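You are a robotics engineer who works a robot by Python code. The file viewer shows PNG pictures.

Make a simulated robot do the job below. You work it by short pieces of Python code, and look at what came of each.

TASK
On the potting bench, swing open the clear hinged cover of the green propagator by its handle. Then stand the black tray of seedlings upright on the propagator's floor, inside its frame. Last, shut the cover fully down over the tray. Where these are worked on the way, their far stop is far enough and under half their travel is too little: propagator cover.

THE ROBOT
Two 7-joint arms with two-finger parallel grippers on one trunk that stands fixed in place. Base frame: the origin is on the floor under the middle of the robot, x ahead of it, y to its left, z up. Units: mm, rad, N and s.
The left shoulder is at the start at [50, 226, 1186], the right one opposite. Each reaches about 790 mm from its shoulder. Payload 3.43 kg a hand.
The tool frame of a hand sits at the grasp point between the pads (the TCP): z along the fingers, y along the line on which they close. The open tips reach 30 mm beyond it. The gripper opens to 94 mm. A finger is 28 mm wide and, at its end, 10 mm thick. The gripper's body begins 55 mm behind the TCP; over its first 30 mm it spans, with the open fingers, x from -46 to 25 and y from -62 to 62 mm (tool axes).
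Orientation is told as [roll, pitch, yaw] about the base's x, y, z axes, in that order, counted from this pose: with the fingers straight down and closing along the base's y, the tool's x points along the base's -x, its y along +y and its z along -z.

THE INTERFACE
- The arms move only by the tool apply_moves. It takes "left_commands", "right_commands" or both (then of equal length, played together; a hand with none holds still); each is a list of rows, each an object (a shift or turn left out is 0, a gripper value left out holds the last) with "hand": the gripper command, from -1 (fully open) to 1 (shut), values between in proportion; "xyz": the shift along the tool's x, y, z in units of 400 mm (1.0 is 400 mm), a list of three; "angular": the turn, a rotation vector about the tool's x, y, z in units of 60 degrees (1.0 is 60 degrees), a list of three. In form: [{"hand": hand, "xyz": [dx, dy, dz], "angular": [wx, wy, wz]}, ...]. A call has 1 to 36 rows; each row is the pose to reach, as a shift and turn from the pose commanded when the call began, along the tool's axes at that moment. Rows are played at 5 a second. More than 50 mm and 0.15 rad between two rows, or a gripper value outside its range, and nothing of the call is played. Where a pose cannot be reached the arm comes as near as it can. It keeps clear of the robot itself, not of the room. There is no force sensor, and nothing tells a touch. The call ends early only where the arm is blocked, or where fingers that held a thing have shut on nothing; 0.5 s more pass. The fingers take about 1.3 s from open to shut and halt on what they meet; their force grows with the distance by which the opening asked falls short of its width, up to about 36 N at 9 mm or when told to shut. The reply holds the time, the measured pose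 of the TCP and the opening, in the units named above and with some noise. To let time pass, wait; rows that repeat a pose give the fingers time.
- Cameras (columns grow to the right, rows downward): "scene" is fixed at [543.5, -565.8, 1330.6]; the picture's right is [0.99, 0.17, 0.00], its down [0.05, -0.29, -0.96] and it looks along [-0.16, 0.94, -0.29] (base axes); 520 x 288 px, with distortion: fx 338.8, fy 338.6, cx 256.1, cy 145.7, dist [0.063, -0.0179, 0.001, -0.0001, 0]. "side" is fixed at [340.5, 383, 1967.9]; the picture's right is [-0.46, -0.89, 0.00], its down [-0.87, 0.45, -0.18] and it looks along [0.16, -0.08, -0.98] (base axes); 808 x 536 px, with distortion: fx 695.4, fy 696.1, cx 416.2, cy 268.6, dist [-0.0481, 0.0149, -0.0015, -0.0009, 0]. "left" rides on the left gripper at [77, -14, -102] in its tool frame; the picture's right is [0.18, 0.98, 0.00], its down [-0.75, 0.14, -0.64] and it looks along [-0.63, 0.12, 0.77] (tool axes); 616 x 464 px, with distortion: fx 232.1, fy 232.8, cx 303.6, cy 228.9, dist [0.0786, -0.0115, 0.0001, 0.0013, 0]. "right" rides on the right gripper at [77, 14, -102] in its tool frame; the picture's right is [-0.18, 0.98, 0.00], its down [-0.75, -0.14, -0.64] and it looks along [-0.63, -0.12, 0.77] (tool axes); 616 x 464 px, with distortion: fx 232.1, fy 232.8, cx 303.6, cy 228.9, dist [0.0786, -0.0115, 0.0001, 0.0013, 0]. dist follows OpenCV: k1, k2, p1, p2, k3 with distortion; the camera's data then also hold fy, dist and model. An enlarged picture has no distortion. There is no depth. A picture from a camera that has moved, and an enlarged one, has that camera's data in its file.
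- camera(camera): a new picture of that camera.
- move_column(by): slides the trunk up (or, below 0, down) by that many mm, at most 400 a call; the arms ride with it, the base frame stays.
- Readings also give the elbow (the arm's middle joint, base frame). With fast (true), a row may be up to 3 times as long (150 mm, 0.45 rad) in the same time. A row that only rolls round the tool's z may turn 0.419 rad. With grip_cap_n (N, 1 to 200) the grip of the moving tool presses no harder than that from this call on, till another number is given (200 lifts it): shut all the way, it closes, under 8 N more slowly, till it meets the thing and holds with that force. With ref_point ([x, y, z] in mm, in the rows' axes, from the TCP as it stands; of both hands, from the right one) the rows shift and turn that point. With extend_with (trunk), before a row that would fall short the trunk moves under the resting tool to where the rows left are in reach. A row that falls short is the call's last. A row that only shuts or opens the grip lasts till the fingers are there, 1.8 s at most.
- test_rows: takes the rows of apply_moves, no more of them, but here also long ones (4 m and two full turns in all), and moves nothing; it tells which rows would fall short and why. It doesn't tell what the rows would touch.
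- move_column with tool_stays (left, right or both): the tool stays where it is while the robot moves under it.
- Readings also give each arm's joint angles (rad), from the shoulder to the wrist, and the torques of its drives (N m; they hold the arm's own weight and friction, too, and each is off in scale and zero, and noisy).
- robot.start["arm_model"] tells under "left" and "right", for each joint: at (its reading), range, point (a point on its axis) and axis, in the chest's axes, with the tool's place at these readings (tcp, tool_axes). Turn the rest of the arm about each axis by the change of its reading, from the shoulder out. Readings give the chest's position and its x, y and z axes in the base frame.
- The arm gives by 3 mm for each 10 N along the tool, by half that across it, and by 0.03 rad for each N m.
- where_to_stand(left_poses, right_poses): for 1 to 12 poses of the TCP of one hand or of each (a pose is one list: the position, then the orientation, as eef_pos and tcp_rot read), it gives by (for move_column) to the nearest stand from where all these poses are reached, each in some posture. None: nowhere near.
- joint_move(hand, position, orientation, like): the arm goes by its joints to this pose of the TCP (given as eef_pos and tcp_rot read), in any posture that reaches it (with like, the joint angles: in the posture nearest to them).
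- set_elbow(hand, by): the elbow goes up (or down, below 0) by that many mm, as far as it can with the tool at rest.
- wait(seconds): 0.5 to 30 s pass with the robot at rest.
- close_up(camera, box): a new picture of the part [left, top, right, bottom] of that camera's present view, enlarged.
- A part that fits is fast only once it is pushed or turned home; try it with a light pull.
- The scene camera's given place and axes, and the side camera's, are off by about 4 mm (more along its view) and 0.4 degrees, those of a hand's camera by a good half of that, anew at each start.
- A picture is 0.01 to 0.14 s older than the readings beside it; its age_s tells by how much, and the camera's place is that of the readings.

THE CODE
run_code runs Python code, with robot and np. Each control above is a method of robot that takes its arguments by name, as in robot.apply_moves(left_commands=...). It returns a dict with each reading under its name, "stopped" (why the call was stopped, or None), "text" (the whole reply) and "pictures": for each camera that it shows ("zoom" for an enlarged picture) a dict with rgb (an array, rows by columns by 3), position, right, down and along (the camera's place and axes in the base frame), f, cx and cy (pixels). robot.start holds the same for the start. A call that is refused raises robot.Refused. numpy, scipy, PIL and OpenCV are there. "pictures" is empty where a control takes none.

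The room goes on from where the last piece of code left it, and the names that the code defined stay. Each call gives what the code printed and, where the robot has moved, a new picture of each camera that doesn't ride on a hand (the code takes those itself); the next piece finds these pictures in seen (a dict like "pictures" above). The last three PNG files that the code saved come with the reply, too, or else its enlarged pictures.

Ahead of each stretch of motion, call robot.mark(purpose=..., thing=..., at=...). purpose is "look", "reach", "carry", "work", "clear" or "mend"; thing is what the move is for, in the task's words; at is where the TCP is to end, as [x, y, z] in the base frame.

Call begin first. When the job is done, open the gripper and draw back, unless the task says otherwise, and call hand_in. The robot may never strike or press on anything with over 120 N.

Request:
begin()

```text
The code runs in /workdir/runs/start0.
clock: 0.0
left_eef_pos: [232.4, 257.5, 1270.3]
left_tcp_rot: [0.0, 0.0, -0.001]
left_gripper_width: 94.2
left_joint angles: [0.22, 2.274, 0.576, 2.1, -0.541, 1.761, -2.365]
left_joint torques: [3.08, 5.04, 3.14, -4.9, -0.03, 0.02, 0.02]
left_elbow: [22.2, 448.9, 1390.3]
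right_eef_pos: [282.5, 5.7, 1256.4]
right_tcp_rot: [0.0, 0.001, 0.0]
right_gripper_width: 94.3
right_joint angles: [2.168, 0.23, -1.3, 1.726, -0.908, 1.829, -1.473]
right_joint torques: [10.16, 2.46, 4.93, -3.34, 0.03, 0.07, -0.04]
right_elbow: [294.3, -275.8, 1356.7]
trunk travel left (down, up): [-213.0, 53.0]
chest position: [0.4, 0.5, 1186.3]
chest axes: [[1.0, -0.0002, 0.0], [0.0002, 1.0, 0.0], [0.0, 0.0, 1.0]]
at 0 s; pictures: scene, side
```

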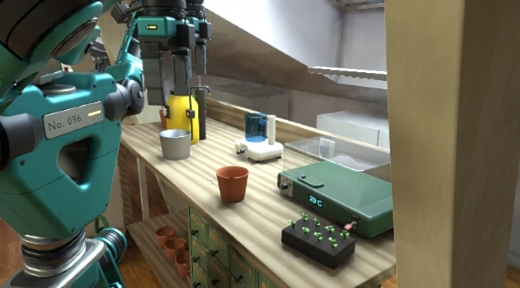

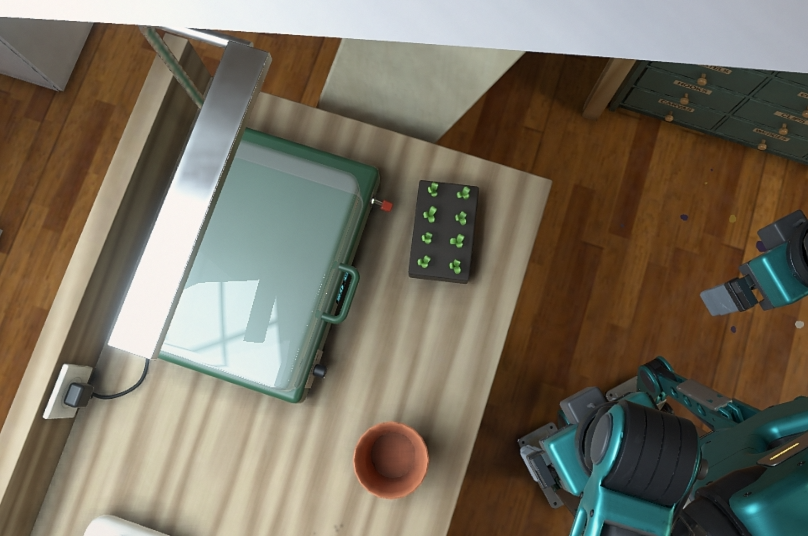

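```python
import json, pickle
from PIL import Image
s=robot.start
print({k:v for k,v in s.items() if k not in('pictures','text')})
for k,p in s['pictures'].items(): print(k,{a:b for a,b in p.items() if a!='rgb'})
def save(p,name,sc=1):
    im=Image.fromarray(np.array(p['rgb']).astype(np.uint8))
    if sc!=1: im=im.resize((int(im.width*sc),int(im.height*sc)),Image.LANCZOS)
    im.save(name)
z1=robot.close_up(camera='scene',box=[255,110,415,280])['pictures']['zoom']
save(z1,'a.png'); print(z1['rgb'].shape,{a:b for a,b in z1.items() if a!='rgb'})
l=robot.camera(camera='left')['pictures']['left']; save(l,'b.png')
r=robot.camera(camera='right')['pictures']['right']; save(r,'c.png')
print({a:b for a,b in r.items() if a!='rgb'})
```

```text
{'stopped': None, 'clock': 0.0, 'left_eef_pos': [232.4, 257.5, 1270.3], 'left_tcp_rot': [0.0, 0.0, -0.001], 'left_gripper_width': 94.2, 'left_joint angles': [0.22, 2.274, 0.576, 2.1, -0.541, 1.761, -2.365], 'left_joint torques': [3.08, 5.04, 3.14, -4.9, -0.03, 0.02, 0.02], 'left_elbow': [22.2, 448.9, 1390.3], 'right_eef_pos': [282.5, 5.7, 1256.4], 'right_tcp_rot': [0.0, 0.001, 0.0], 'right_gripper_width': 94.3, 'right_joint angles': [2.168, 0.23, -1.3, 1.726, -0.908, 1.829, -1.473], 'right_joint torques': [10.16, 2.46, 4.93, -3.34, 0.03, 0.07, -0.04], 'right_elbow': [294.3, -275.8, 1356.7], 'trunk travel left (down, up)': [-213.0, 53.0], 'chest position': [0.4, 0.5, 1186.3], 'chest axes': [[1.0, -0.0002, 0.0], [0.0002, 1.0, 0.0], [0.0, 0.0, 1.0]], 'arm_model': {'left': {'at': [0.22026, 2.27399, 0.57578, 2.09928, -0.5407, 1.76191, -2.36422], 'range': [[-1.15192, 2.96706], [-0.40143, 2.56563], [-2.56563, 2.56563], [0.03491, 2.51327], [-2.86234, 2.86234], [-2.00713, 2.00713], [-3.00197, 3.00197]], 'point': [[50.0, 161.2, 0.0], [50.0, 225.6, 0.0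], [37.1, 295.1, 57.5], [21.6, 450.3, 203.5], [92.4, 395.2, 238.2], [232.3, 257.5, 276.2], [232.3, 257.5, 221.2]], 'axis': [[0.0, -1.0, 0.0], [0.9758, 0.0, 0.2185], [0.1413, -0.7628, -0.631], [0.6711, 0.5424, -0.5054], [-0.6997, 0.6887, -0.1901], [0.7015, 0.7127, -0.0001], [-0.0001, 0.0001, 1.0]], 'slides': [False, False, False, False, False, False, False], 'tcp': [232.3, 257.5, 86.2], 'tool_axes': [[-1.0, 0.0001, -0.0001], [0.0001, 1.0, -0.0001], [0.0001, -0.0001, -1.0]]}, 'right': {'at': [2.1684, 0.23056, -1.2994, 1.72613, -0.90809, 1.82963, -1.47323], 'range': [[-1.15192, 2.96706], [-0.40143, 2.56563], [-2.56563, 2.56563], [0.03491, 2.51327], [-2.86234, 2.86234], [-2.00713, 2.00713], [-3.00197, 3.00197]], 'point': [[50.0, -161.2, 0.0], [50.0, -225.6, 0.0], [123.4, -246.4, 49.9], [295.1, -276.3, 173.3], [302.3, -187.4, 209.3], [283.6, 4.9, 260.6], [283.6, 5.0, 205.6]], 'axis': [[0.0, -1.0, 0.0], [0.5626, 0.0, -0.8267], [0.8049, -0.2285, 0.5477], [-0.5926, -0.2609, 0.762], [-0.0937, 0.962, 0.2565], [-0.9953, -0.097, 0.0002], [-0.0002, 0.0006, -1.0]], 'slides': [False, False, False, False, False, False, False], 'tcp': [283.6, 5.1, 70.6], 'tool_axes': [[-1.0, 0.0004, 0.0002], [0.0004, 1.0, 0.0006], [-0.0002, 0.0006, -1.0]]}}}
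scene {'position': array([ 543.5, -565.8, 1330.6]), 'right': array([0.9853, 0.1706, 0.    ]), 'down': array([ 0.0502, -0.2902, -0.9556]), 'along': array([-0.163 ,  0.9416, -0.2946]), 'f': 338.8, 'cx': 256.1, 'cy': 145.7, 'fy': 338.6, 'dist': array([ 0.063 , -0.0179,  0.001 , -0.0001,  0.    ]), 'model': 'radial', 'age_s': 0.095}
right {'position': array([ 207. ,   19. , 1358.6]), 'right': array([0.184 , 0.9829, 0.001 ]), 'down': array([ 0.7538, -0.1417,  0.6417]), 'along': array([ 0.6309, -0.1173, -0.7669]), 'f': 232.1, 'cx': 303.6, 'cy': 228.9, 'fy': 232.8, 'dist': array([ 0.0786, -0.0115,  0.0001,  0.0013,  0.    ]), 'model': 'radial', 'age_s': 0.03}
left {'position': array([ 156.6,  245.2, 1373.6]), 'right': array([-1.843e-01,  9.829e-01,  4.000e-04]), 'down': array([0.7538, 0.1411, 0.6418]), 'along': array([ 0.6307,  0.1187, -0.7669]), 'f': 232.1, 'cx': 303.6, 'cy': 228.9, 'fy': 232.8, 'dist': array([ 0.0786, -0.0115,  0.0001,  0.0013,  0.    ]), 'model': 'radial', 'age_s': 0.025}
side {'position': array([ 340.5,  383. , 1967.9]), 'right': array([-0.4583, -0.8888,  0.    ]), 'down': array([-0.8741,  0.4507, -0.1811]), 'along': array([ 0.1609, -0.083 , -0.9835]), 'f': 695.4, 'cx': 416.2, 'cy': 268.6, 'fy': 696.1, 'dist': array([-0.0481,  0.0149, -0.0015, -0.0009,  0.    ]), 'model': 'radial', 'age_s': 0.068}
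(289, 520, 3) {'position': array([ 543.5, -565.8, 1330.6]), 'right': array([0.9853, 0.1706, 0.    ]), 'down': array([ 0.0502, -0.2902, -0.9556]), 'along': array([-0.163 ,  0.9416, -0.2946]), 'f': 580.2, 'cx': 126.5, 'cy': 61.0, 'age_s': 0.095}
{'position': array([ 207. ,   19. , 1358.6]), 'right': array([0.184 , 0.9829, 0.001 ]), 'down': array([ 0.7538, -0.1417,  0.6417]), 'along': array([ 0.6309, -0.1173, -0.7669]), 'f': 232.1, 'cx': 303.6, 'cy': 228.9, 'fy': 232.8, 'dist': array([ 0.0786, -0.0115,  0.0001,  0.0013,  0.    ]), 'model': 'radial', 'age_s': 0.03}
at 0 s; pictures: a.png, b.png, c.png
```

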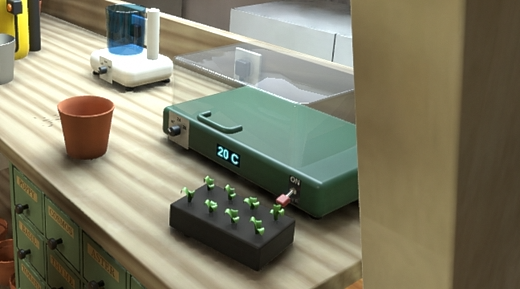

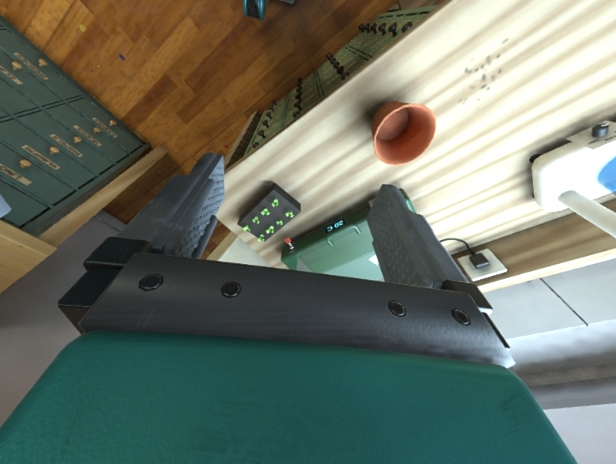

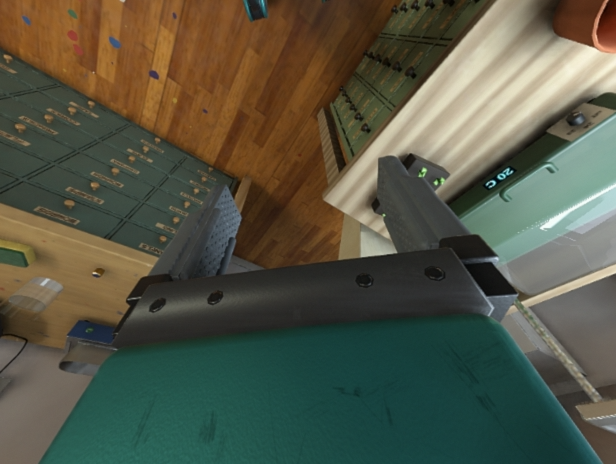

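```python
import cv2
def cu(cam,box,name=None,sc=2):
    z=robot.close_up(camera=cam,box=box)['pictures']['zoom']
    if name: save(z,name,sc)
    print(name,z['rgb'].shape,z['f'],z['cx'],z['cy'])
    return z
zs1=cu('scene',[262,125,412,208],'a.png',2.5)
zt1=cu('side',[100,100,500,410],'b.png',1.8)
zs2=cu('scene',[262,185,412,275],'c.png',2.5)
```

```text
a.png (289, 520, 3) 1181.2 -18.8 72.2
b.png (539, 808, 3) 1196.8 606.5 292.3
c.png (289, 520, 3) 1095.1 1.7 -125.3
at 0 s; pictures: a.png, b.png, c.png
```

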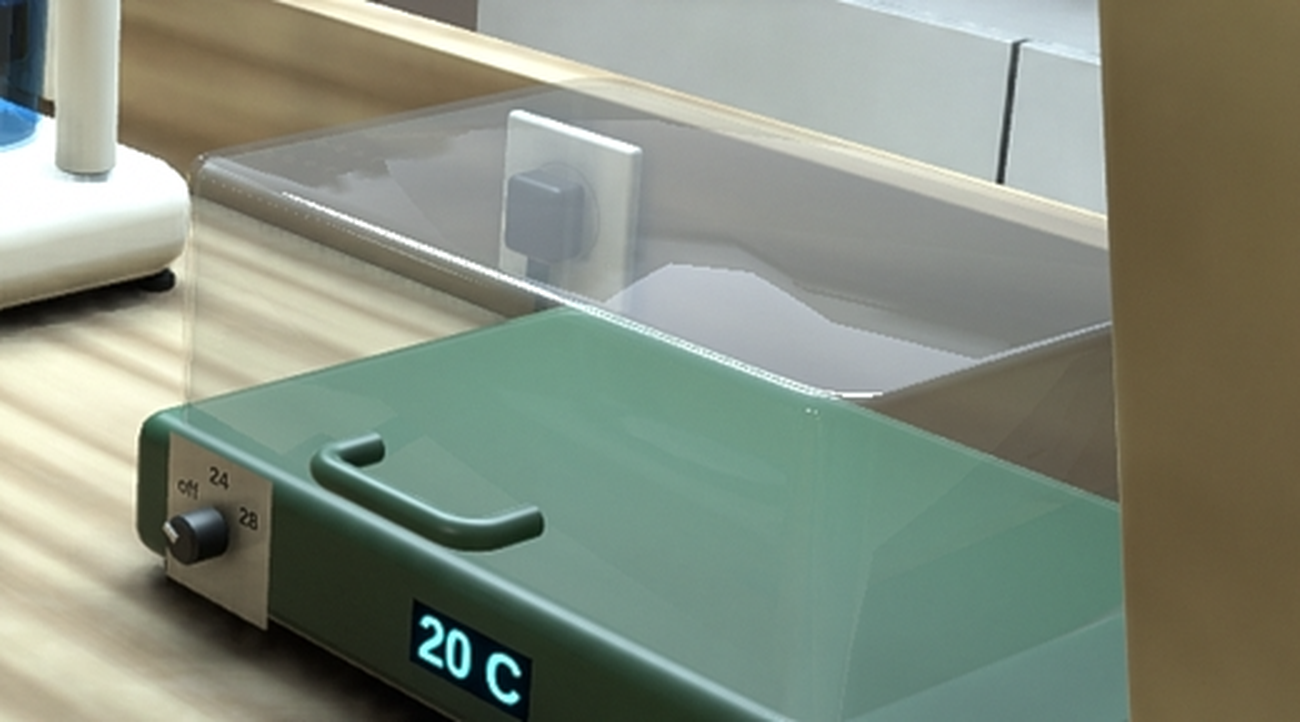

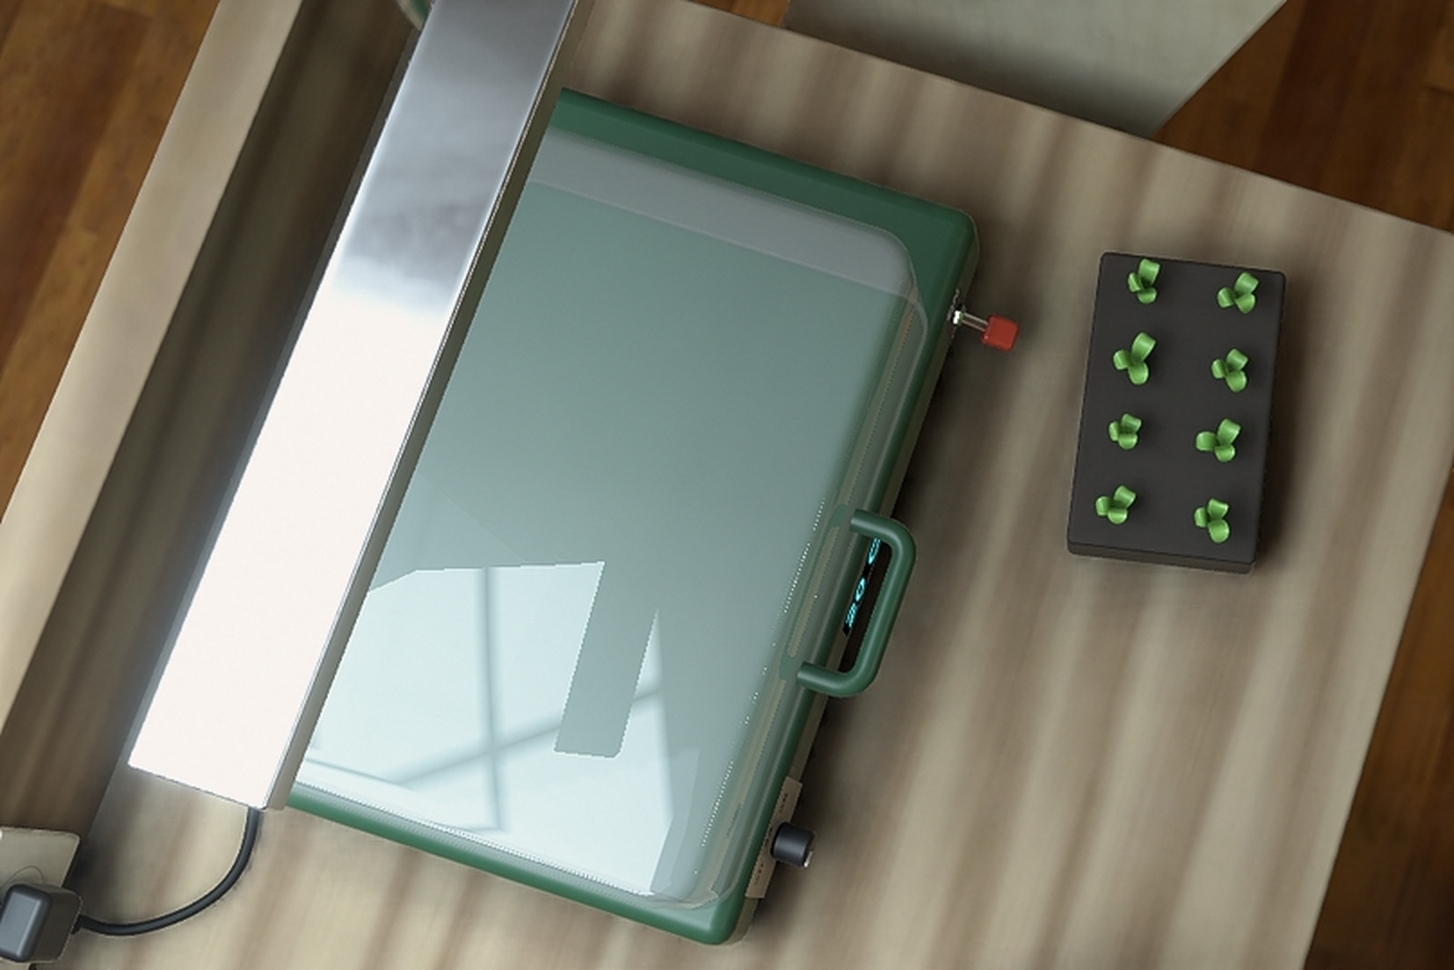

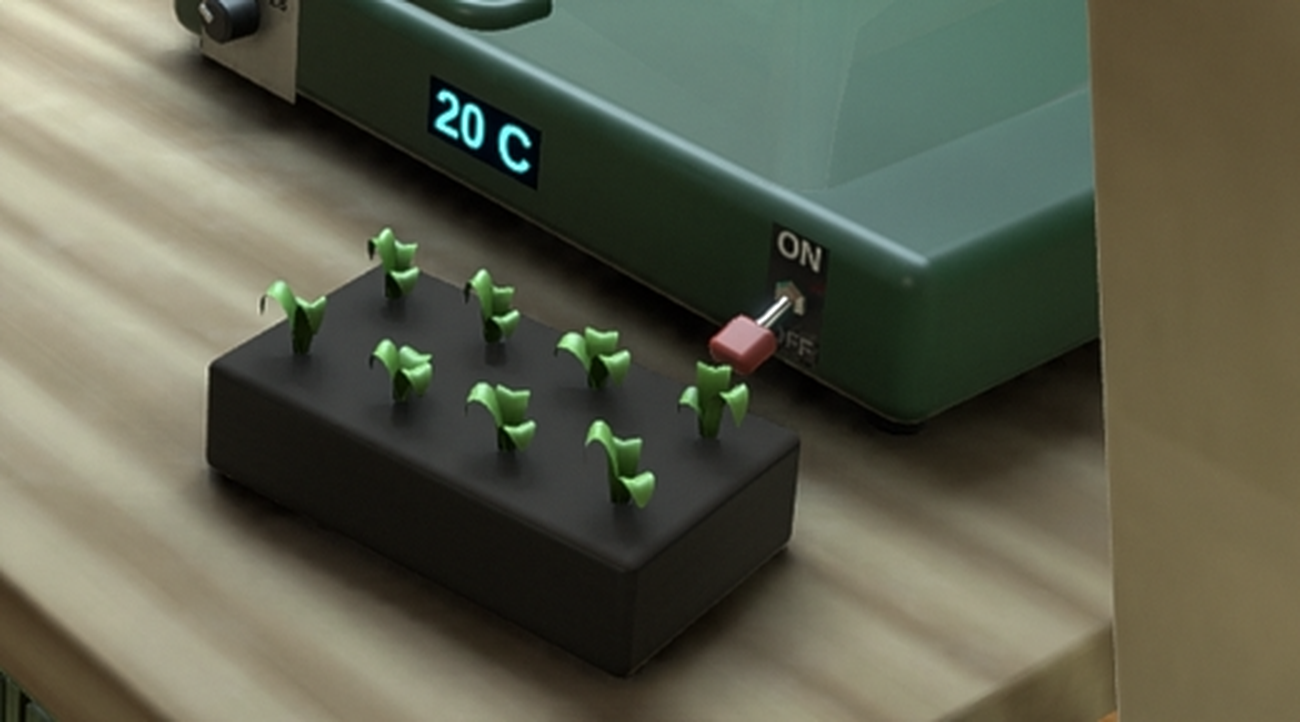

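```python
def ray(p,u,v,sc=1):
    u=(u+0.5)/sc-0.5; v=(v+0.5)/sc-0.5
    if 'dist' in p and p['dist'] is not None:
        K=np.array([[p['f'],0,p['cx']],[0,p.get('fy',p['f']),p['cy']],[0,0,1]])
        x,y=cv2.undistortPointsIter(np.array([[[u,v]]],float),K,np.array(p['dist'],float),None,None,(3,100,1e-9))[0,0]
    else:
        x=(u-p['cx'])/p['f']; y=(v-p['cy'])/p['f']
    d=np.array(p['along'])+x*np.array(p['right'])+y*np.array(p['down'])
    return np.array(p['position'],float),d/np.linalg.norm(d)
def tri(*rs):
    A=np.zeros((3,3));b=np.zeros(3)
    for o,d in rs:
        M=np.eye(3)-np.outer(d,d);A+=M;b+=M@o
    X=np.linalg.solve(A,b)
    return X,[round(float(np.linalg.norm(np.cross(X-o,d))),1) for o,d in rs]
def onz(r,z):
    o,d=r; return o+d*(z-o[2])/d[2]
def proj(p,X,sc=1):
    X=np.atleast_2d(X).astype(float)-np.array(p['position'])
    c=np.stack([X@np.array(p['right']),X@np.array(p['down']),X@np.array(p['along'])],1)
    if 'dist' in p and p['dist'] is not None:
        K=np.array([[p['f'],0,p['cx']],[0,p.get('fy',p['f']),p['cy']],[0,0,1]])
        uv=cv2.projectPoints(c,np.zeros(3),np.zeros(3),K,np.array(p['dist'],float))[0][:,0]
    else:
        uv=c[:,:2]/c[:,2:]*p['f']+[p['cx'],p['cy']]
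    return (uv+0.5)*sc-0.5
np.set_printoptions(precision=2,suppress=True)
pairs={'trayA':((1286,272),zs2,(632,568)),'trayB':((1101,253),zs2,(800,438)),'trayC':((1254,565),zs2,(208,362)),'trayD':((1067,543),zs2,(387,258)),
'switch':((1001,332),zs2,(743,343)),'knob':((810,850),zs1,(178,538)),'hR':((853,520),zs1,(538,520)),'hL':((800,674),zs1,(378,447)),
'basecornerR':((972,215),zs2,(922,262)),'basecornerL':((728,942),zs1,(145,422)),'plug':((30,915),zs1,(530,215))}
for k,(a,z,b) in pairs.items(): print(k,*tri(ray(zt1,*a,1.8),ray(z,*b,2.5)))
zl=cu('scene',[270,40,420,125],'a.png',2.5)
zl2=cu('side',[60,10,400,240],'b.png',1.5)
zr=cu('right',[400,60,616,330],'c.png',2)
```

```text
trayA [601.99 133.03 855.62] [3.7, 3.7]
trayB [657.59 215.81 852.44] [3.4, 3.4]
trayC [469.77 223.79 855.75] [4.3, 4.3]
trayD [524.99 305.14 854.57] [4.1, 4.1]
switch [645.54 283.08 845.56] [4.1, 4.1]
knob [443.92 494.79 856.85] [4.9, 4.9]
hR [576.24 398.63 915.36] [6.0, 6.0]
hL [519.1  455.82 915.72] [6.1, 6.1]
basecornerR [698.04 271.47 887.3 ] [4.2, 4.2]
basecornerL [422.12 548.33 882.81] [7.3, 7.3]
plug [585.81 848.   885.72] [1.2, 1.2]
a.png (289, 520, 3) 1155.4 -39.4 358.7
b.png (539, 808, 3) 1605.7 839.9 604.6
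c.png (462, 616, 3) 414.0 87.1 286.9
at 0 s; pictures: a.png, b.png, c.png
```

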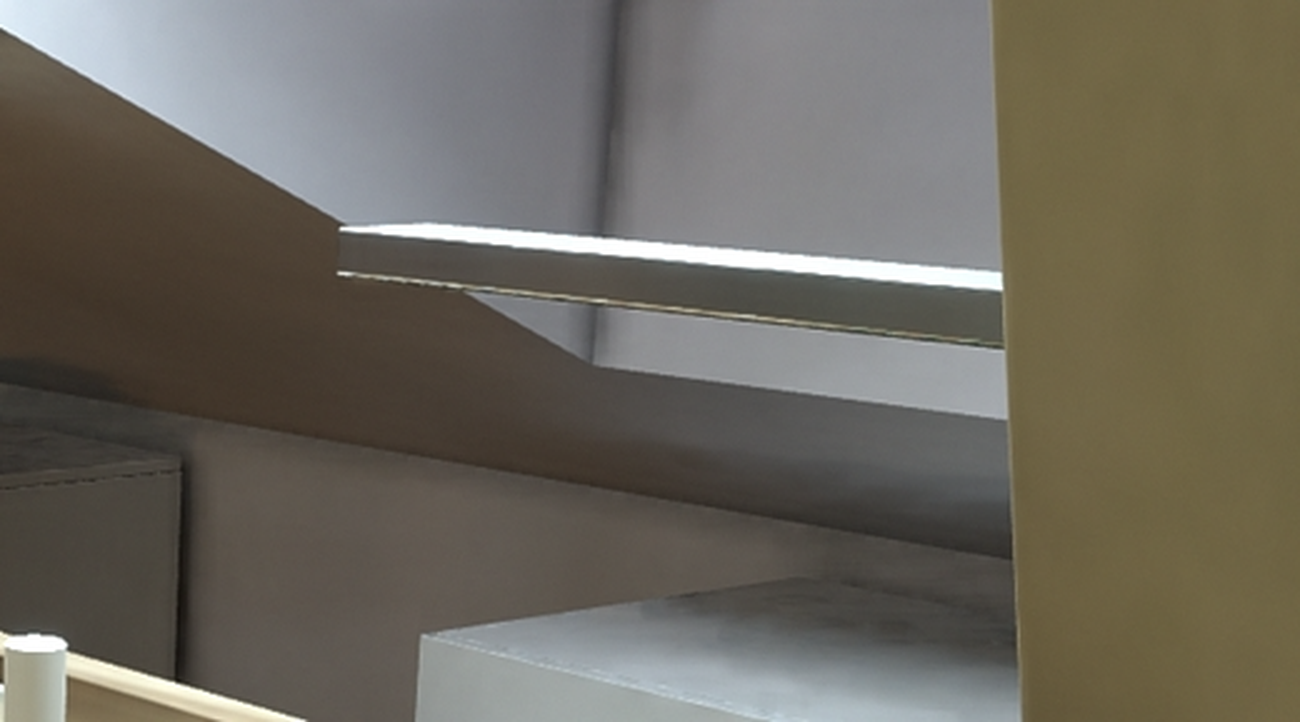

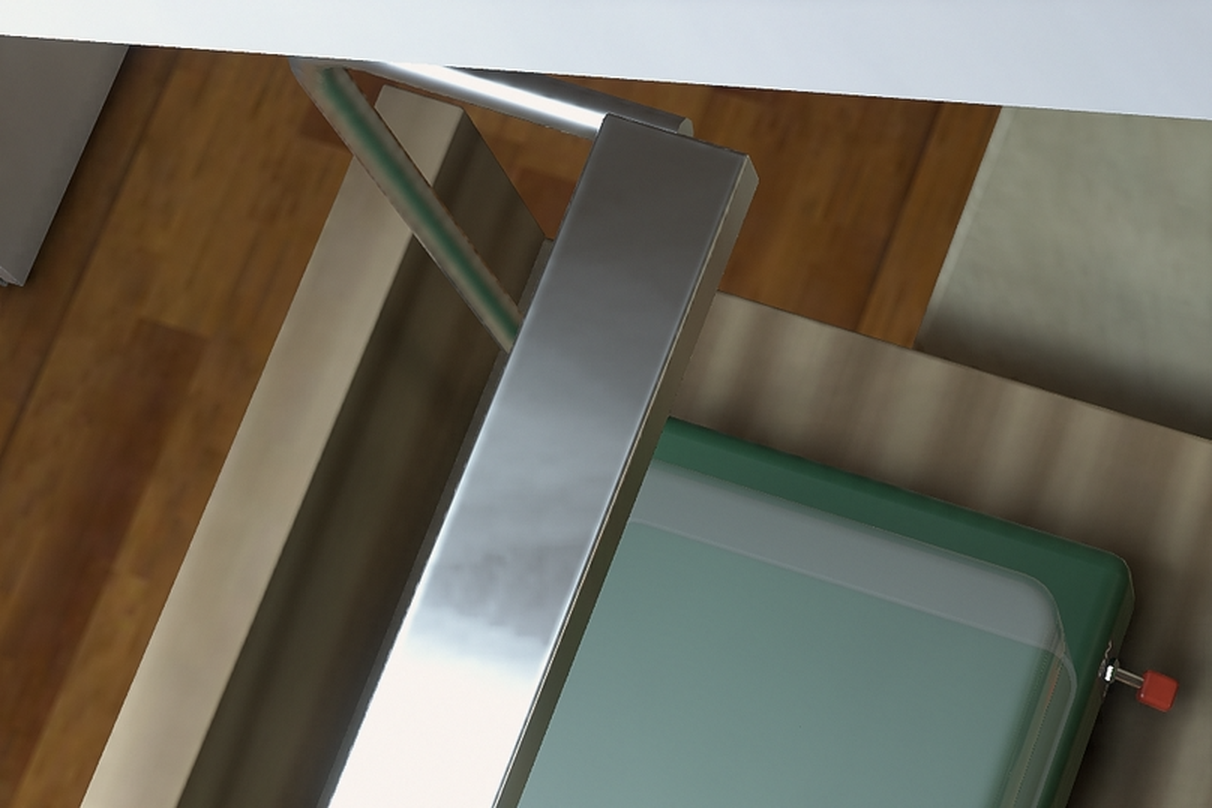

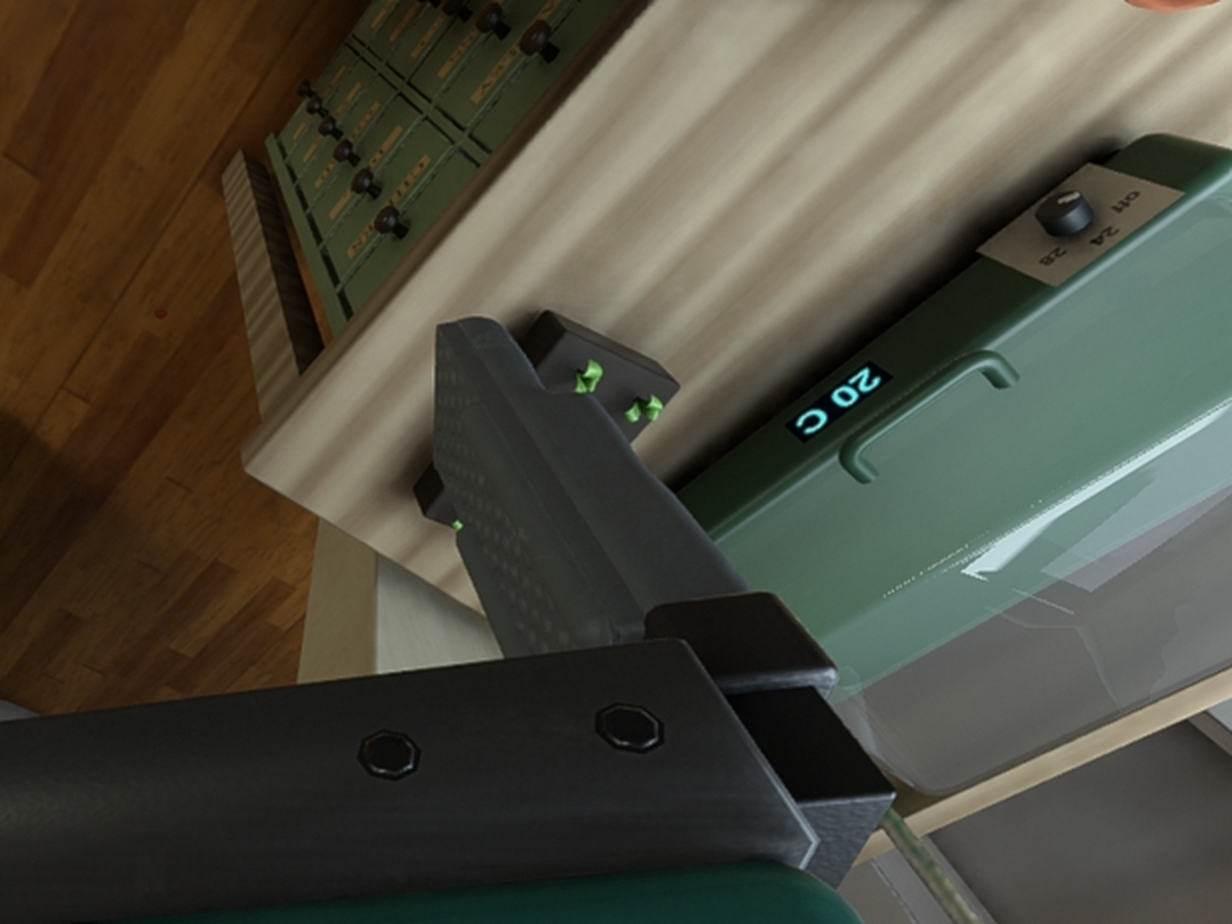

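```python
print('lampF',*tri(ray(zt1,262,809,1.8),ray(zl,340,228,2.5)))
print('lampB',*tri(ray(zt1,128,765,1.8),ray(zl,428,223,2.5)))
zL=cu('left',[230,160,400,290],'a.png',2)
zL2=cu('left',[350,80,616,300],'b.png',2)
zr2=cu('right',[470,200,616,420],'c.png',2)
```

```text
lampF [ 507.67  612.23 1245.7 ] [7.2, 7.2]
lampB [ 541.87  646.32 1245.43] [7.3, 7.3]
a.png (462, 616, 3) 832.7 268.6 244.8
b.png (462, 616, 3) 501.1 -24.1 310.5
c.png (462, 616, 3) 521.4 -50.1 62.3
at 0 s; pictures: a.png, b.png, c.png
```

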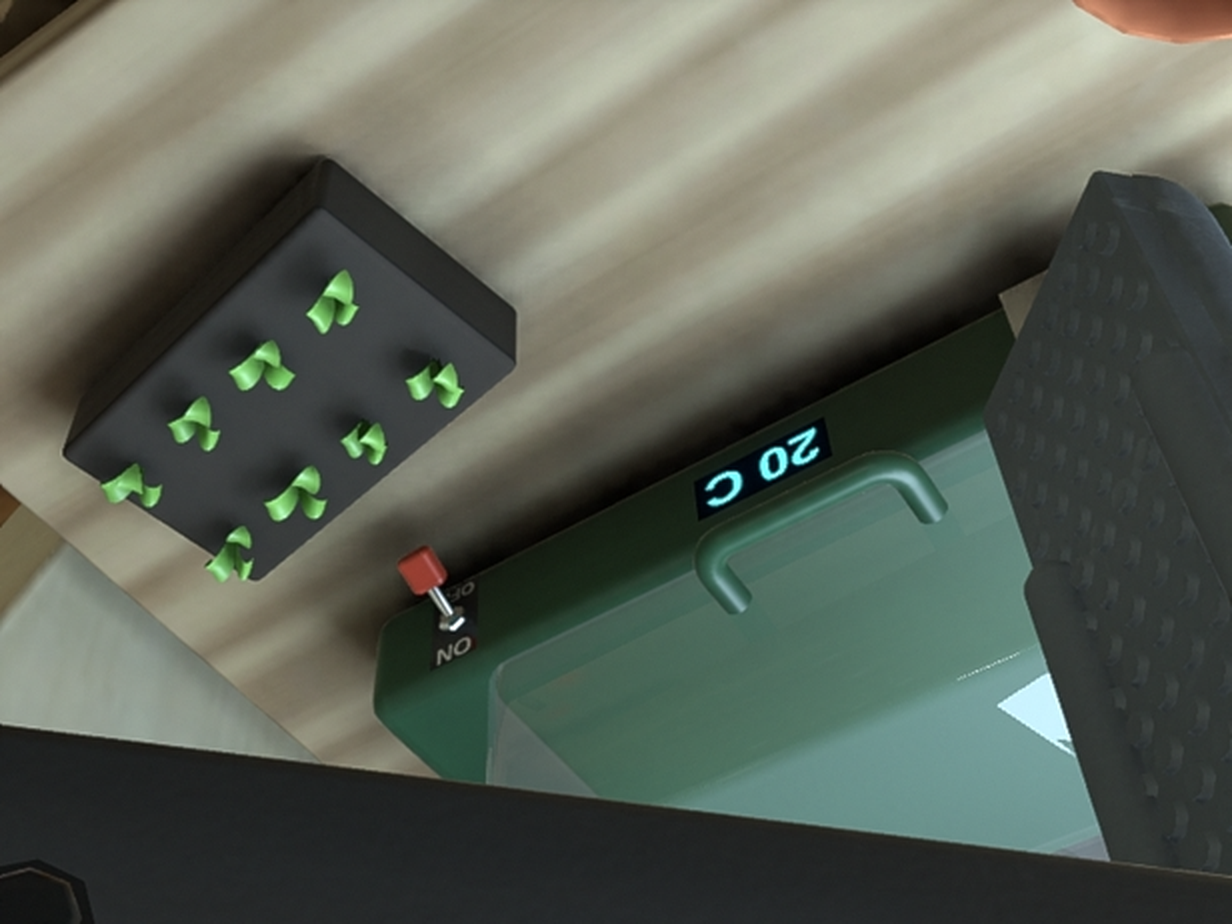

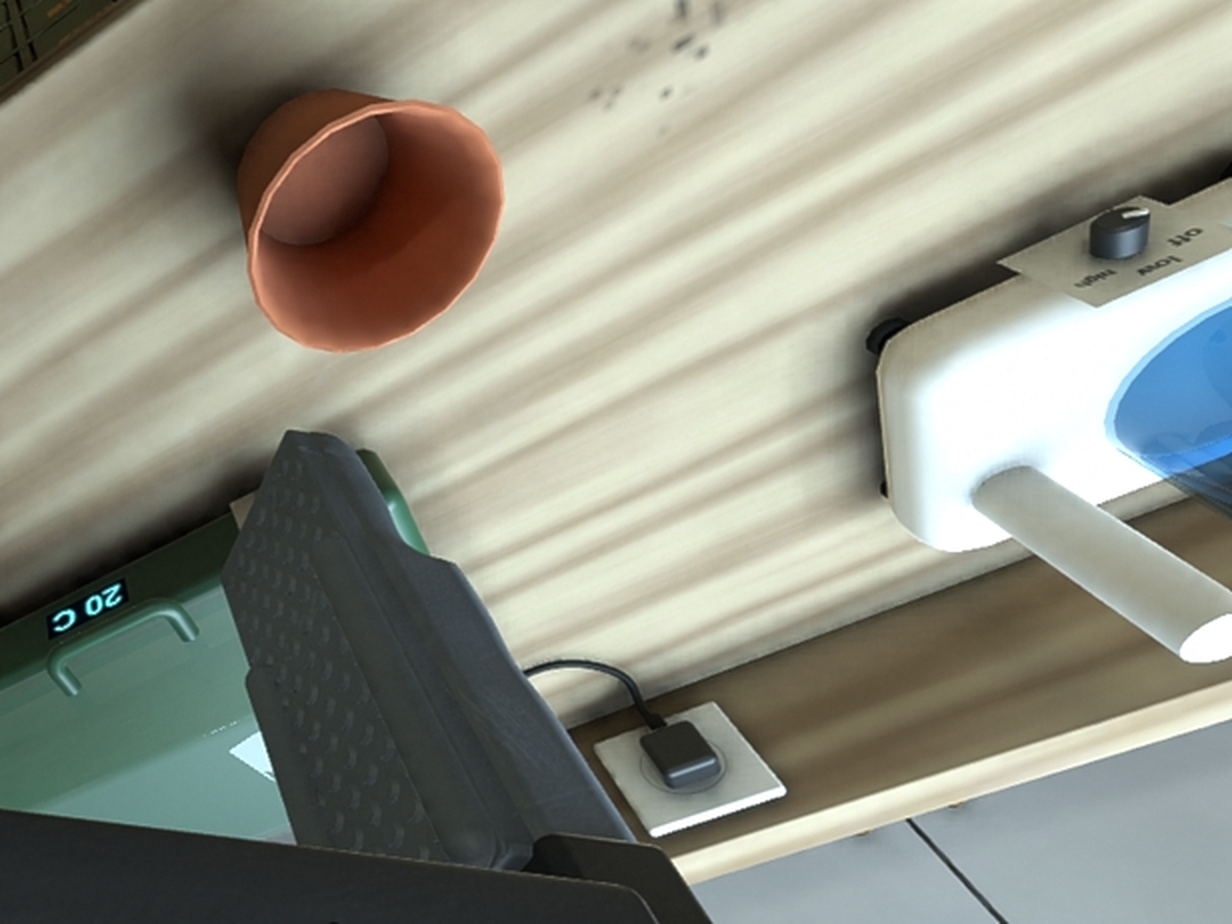

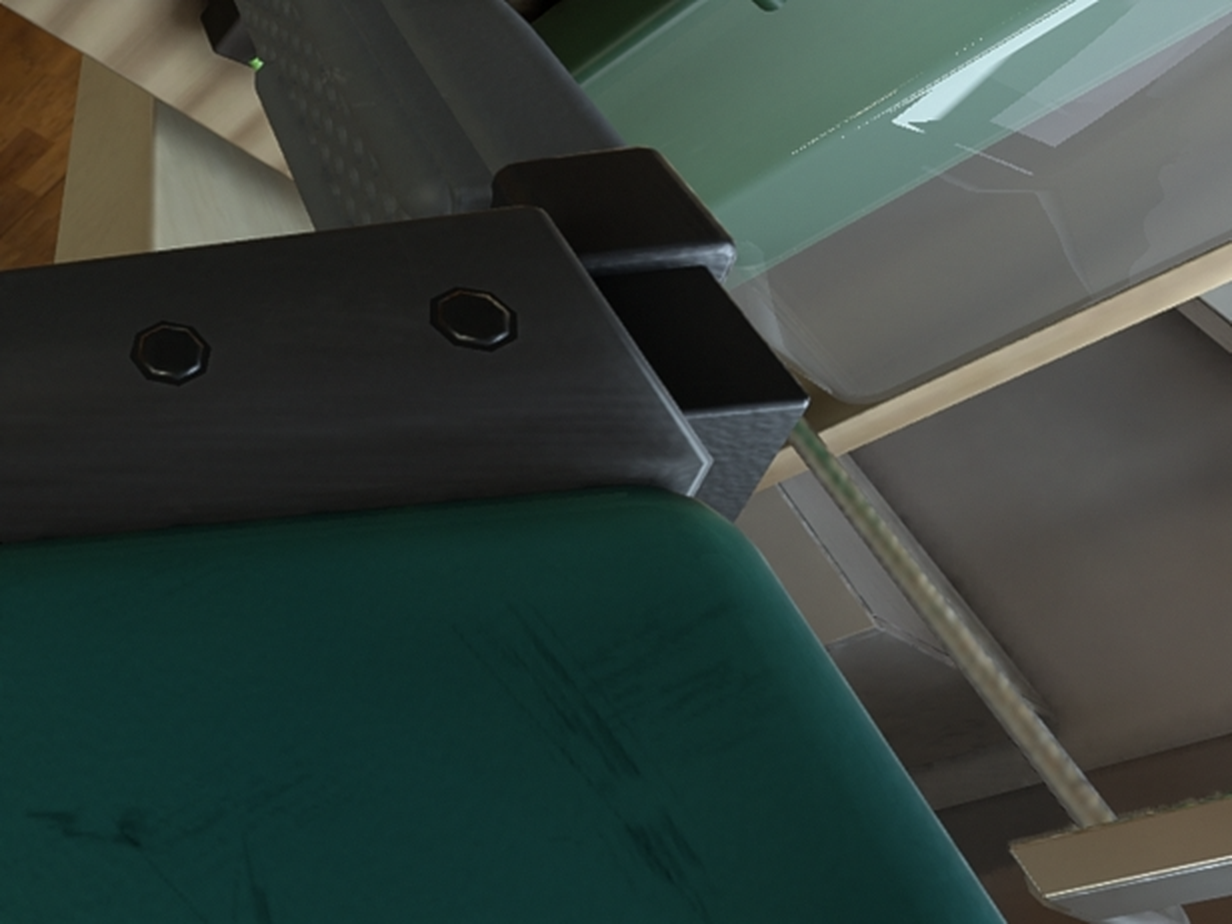

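```python
from scipy.optimize import least_squares
from scipy.spatial.transform import Rotation as Rot
side0=s['pictures']['side']; scene0=s['pictures']['scene']
V={'zs1':(zs1,2.5,'scene'),'zs2':(zs2,2.5,'scene'),'zl':(zl,2.5,'scene'),'zt1':(zt1,1.8,'side'),'zl2':(zl2,1.5,'side'),'side0':(side0,1,'side'),'zr':(zr,2,'right'),'zr2':(zr2,2,'right'),'zL':(zL,2,'left'),'zL2':(zL2,2,'left')}
OBS={
'dTL':[('zs2',431,75),('zL',832,456),('zr',893,379)],
'dTR':[('zs2',541,131),('zL',698,520),('zr',803,443)],
'dBR':[('zs2',537,190),('zL',695,482),('zr',786,424)],
'dBL':[('zs2',428,131),('zL',824,418),('zr',871,361)],
'kTL':[('zs1',171,432),('zr',1185,193),('zt1',747,893)],
'kTR':[('zs1',272,481),('zr',1058,287),('zt1',787,777)],
'kBR':[('zs1',267,630),('zr',977,250),('zL',1000,295),('zt1',802,783)],
'kBL':[('zs1',167,575),('zr',1089,163),('zt1',763,899)],
'sTL':[('zs1',513,111),('zL2',786,793),('side0',43,417)],
'sTR':[('zs1',638,150),('zL2',655,835),('side0',64,364)],
'tA':[('zt1',1286,272),('zs2',632,568),('zL',64,455)],
'tB':[('zt1',1101,253),('zs2',800,438),('zL',254,581)],
'tC':[('zt1',1254,565),('zs2',208,362),('zL',321,208)],
'tD':[('zt1',1067,543),('zs2',387,258),('zL',516,362),('zr',679,386)],
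'tCb':[('zs2',207,465),('zL',326,157),('zr',548,310)],
'sw':[('zt1',1001,332),('zs2',743,343),('zL',421,570)],
'hR':[('zt1',853,520),('zs1',538,520),('zL',738,603),('zr',868,476)],
'hL':[('zt1',800,674),('zs1',378,447),('zL',933,512),('zr',1007,381)],
'bench':[('zr',244,468),('side0',551,181)],
'lampF':[('zt1',262,809),('zl',340,228)],
'lampB':[('zt1',128,765),('zl',428,223)],
'lampR':[('zl2',749,155),('zr2',1042,898)],
}
cams=['scene','side','left','right']
def corr(p,c):
    # c: rot vec (cam frame), shift (cam frame)
    q=dict(p); R=np.stack([p['right'],p['down'],p['along']],1)
    R2=R@Rot.from_rotvec(c[:3]).as_matrix()
    q['right'],q['down'],q['along']=R2.T; q['position']=np.array(p['position'])+R@c[3:]
    return q
def BA():
    names=list(OBS)
    X0=np.array([tri(*[ray(V[v][0],u,w,V[v][1]) for v,u,w in OBS[n]])[0] for n in names])
    def f(x):
        C=dict(zip(cams,x[:24].reshape(4,6))); X=x[24:].reshape(-1,3); r=[]
        for c in cams:
            k=1 if c in('scene','side') else 0.55
            r+=list(C[c][:3]/(np.radians(0.3)*k))+list(C[c][3:]/(np.array([3,3,5])*k))
        P={v:corr(V[v][0],C[V[v][2]]) for v in V}
        for n,Xn in zip(names,X):
            for v,u,w in OBS[n]:
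                r+=list((proj(P[v],Xn,V[v][1])[0]-[u,w])/(V[v][1]*1.0))
        return np.array(r)
    o=least_squares(f,np.r_[np.zeros(24),X0.ravel()],x_scale='jac',loss='soft_l1')
    C=dict(zip(cams,o.x[:24].reshape(4,6))); X=dict(zip(names,o.x[24:].reshape(-1,3)))
    for c in cams: print(c,np.degrees(C[c][:3]),C[c][3:])
    for n in names: print(n,X[n],[ (v,np.round(proj(corr(V[v][0],C[V[v][2]]),X[n],V[v][1])[0]-[u,w],0).tolist()) for v,u,w in OBS[n]])
    return C,X
C,X=BA()
```

```text
scene [ 0.04 -0.33 -0.51] [-3.1   0.85  1.86]
side [-0.06 -0.04 -0.03] [-1.57 -2.16 -0.55]
left [-0.01 -0.06 -0.07] [-0.07 -0.08  1.47]
right [-0.01  0.03  0.02] [-0.15  0.2  -1.86]
dTL [532.86 430.68 870.02] [('zs2', [1.0, -0.0]), ('zL', [-1.0, -0.0]), ('zr', [1.0, -1.0])]
dTR [574.41 388.02 870.05] [('zs2', [-0.0, 1.0]), ('zL', [-0.0, 0.0]), ('zr', [1.0, 0.0])]
dBR [574.54 389.   845.53] [('zs2', [-0.0, -0.0]), ('zL', [1.0, -0.0]), ('zr', [-1.0, 1.0])]
dBL [532.7  431.07 845.87] [('zs2', [1.0, -1.0]), ('zL', [0.0, -0.0]), ('zr', [-0.0, -0.0])]
kTL [432.77 529.86 888.27] [('zs1', [0.0, -0.0]), ('zr', [-1.0, 1.0]), ('zt1', [0.0, 1.0])]
kTR [475.98 487.23 888.41] [('zs1', [-0.0, -0.0]), ('zr', [-0.0, -0.0]), ('zt1', [-0.0, -0.0])]
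kBR [476.67 487.81 825.47] [('zs1', [0.0, -0.0]), ('zr', [-0.0, 0.0]), ('zL', [-1.0, 0.0]), ('zt1', [-0.0, 1.0])]
kBL [432.54 531.92 825.  ] [('zs1', [-0.0, -0.0]), ('zr', [0.0, -1.0]), ('zt1', [-0.0, -1.0])]
sTL [565.41 891.28 929.31] [('zs1', [2.0, -1.0]), ('zL2', [0.0, -0.0]), ('side0', [0.0, 1.0])]
sTR [623.67 833.9  928.66] [('zs1', [0.0, -0.0]), ('zL2', [-1.0, 0.0]), ('side0', [-0.0, 1.0])]
tA [599.69 135.73 856.49] [('zt1', [-1.0, 1.0]), ('zs2', [-0.0, 1.0]), ('zL', [-1.0, 1.0])]
tB [654.35 216.43 855.67] [('zt1', [3.0, 0.0]), ('zs2', [1.0, -0.0]), ('zL', [2.0, 0.0])]
tC [467.73 224.93 856.59] [('zt1', [-0.0, -1.0]), ('zs2', [1.0, -1.0]), ('zL', [-0.0, -1.0])]
tD [521.98 305.02 856.02] [('zt1', [3.0, -0.0]), ('zs2', [0.0, 2.0]), ('zL', [1.0, 1.0]), ('zr', [3.0, -1.0])]
tCb [468.74 223.39 819.22] [('zs2', [1.0, -1.0]), ('zL', [1.0, -0.0]), ('zr', [-4.0, -1.0])]
sw [642.44 284.99 847.95] [('zt1', [0.0, 0.0]), ('zs2', [0.0, 0.0]), ('zL', [0.0, 1.0])]
hR [572.49 399.77 917.44] [('zt1', [-0.0, -2.0]), ('zs1', [-4.0, 1.0]), ('zL', [0.0, 0.0]), ('zr', [0.0, 1.0])]
hL [515.51 456.75 917.48] [('zt1', [-1.0, -2.0]), ('zs1', [-2.0, 0.0]), ('zL', [-0.0, -0.0]), ('zr', [0.0, -0.0])]
bench [561.65   8.35 811.01] [('zr', [-0.0, 0.0]), ('side0', [-0.0, 0.0])]
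lampF [ 502.05  612.33 1248.04] [('zt1', [-0.0, -0.0]), ('zl', [-1.0, 0.0])]
lampB [ 535.87  646.19 1248.32] [('zt1', [-0.0, -0.0]), ('zl', [-1.0, 0.0])]
lampR [ 756.71  357.07 1245.67] [('zl2', [-0.0, 0.0]), ('zr2', [-0.0, 0.0])]
at 0 s; pictures: none, as the robot has not moved
```

```python
eu=np.array([1,1,0])/2**.5; ew=np.array([-1,1,0])/2**.5; ez=np.array([0,0,1.])
B=np.stack([eu,ew,ez],1)
def toB(X): return np.array(X)@B
def frB(u,w,z): return B@np.array([u,w,z],float)
for n in X: print(n,toB(X[n]))
zT=cu('side',[370,170,520,290],'a.png',1.8)
zT2=cu('scene',[275,208,362,275],'b.png',2.5)
zT3=cu('left',[235,175,310,245],'c.png',2)
```

```text
dTL [681.33 -72.25 870.02]
dTR [ 680.54 -131.8   870.05]
dBR [ 681.33 -131.19  845.53]
dBL [681.49 -71.86 845.87]
kTL [680.68  68.66 888.27]
kTR [681.09   7.95 888.41]
kBR [681.99   7.88 825.47]
kBL [681.97  70.27 825.  ]
sTL [1030.04  230.42  929.31]
sTR [1030.66  148.65  928.66]
tA [ 520.02 -328.07  856.49]
tB [ 615.74 -309.66  855.67]
tC [ 489.79 -171.68  856.59]
tD [ 584.78 -153.41  856.02]
tCb [ 489.41 -173.49  819.22]
sw [ 655.79 -252.75  847.95]
hR [ 687.49 -122.13  917.44]
hL [687.49 -41.55 917.48]
bench [ 403.05 -391.25  811.01]
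lampF [ 787.99   77.98 1248.04]
lampB [ 835.85   78.01 1248.32]
lampR [ 787.56 -282.59 1245.67]
a.png (539, 808, 3) 3120.1 274.3 442.5
b.png (289, 520, 3) 1476.1 -9.7 -269.4
c.png (462, 616, 3) 1541.5 513.0 355.2
at 0 s; pictures: a.png, b.png, c.png
```

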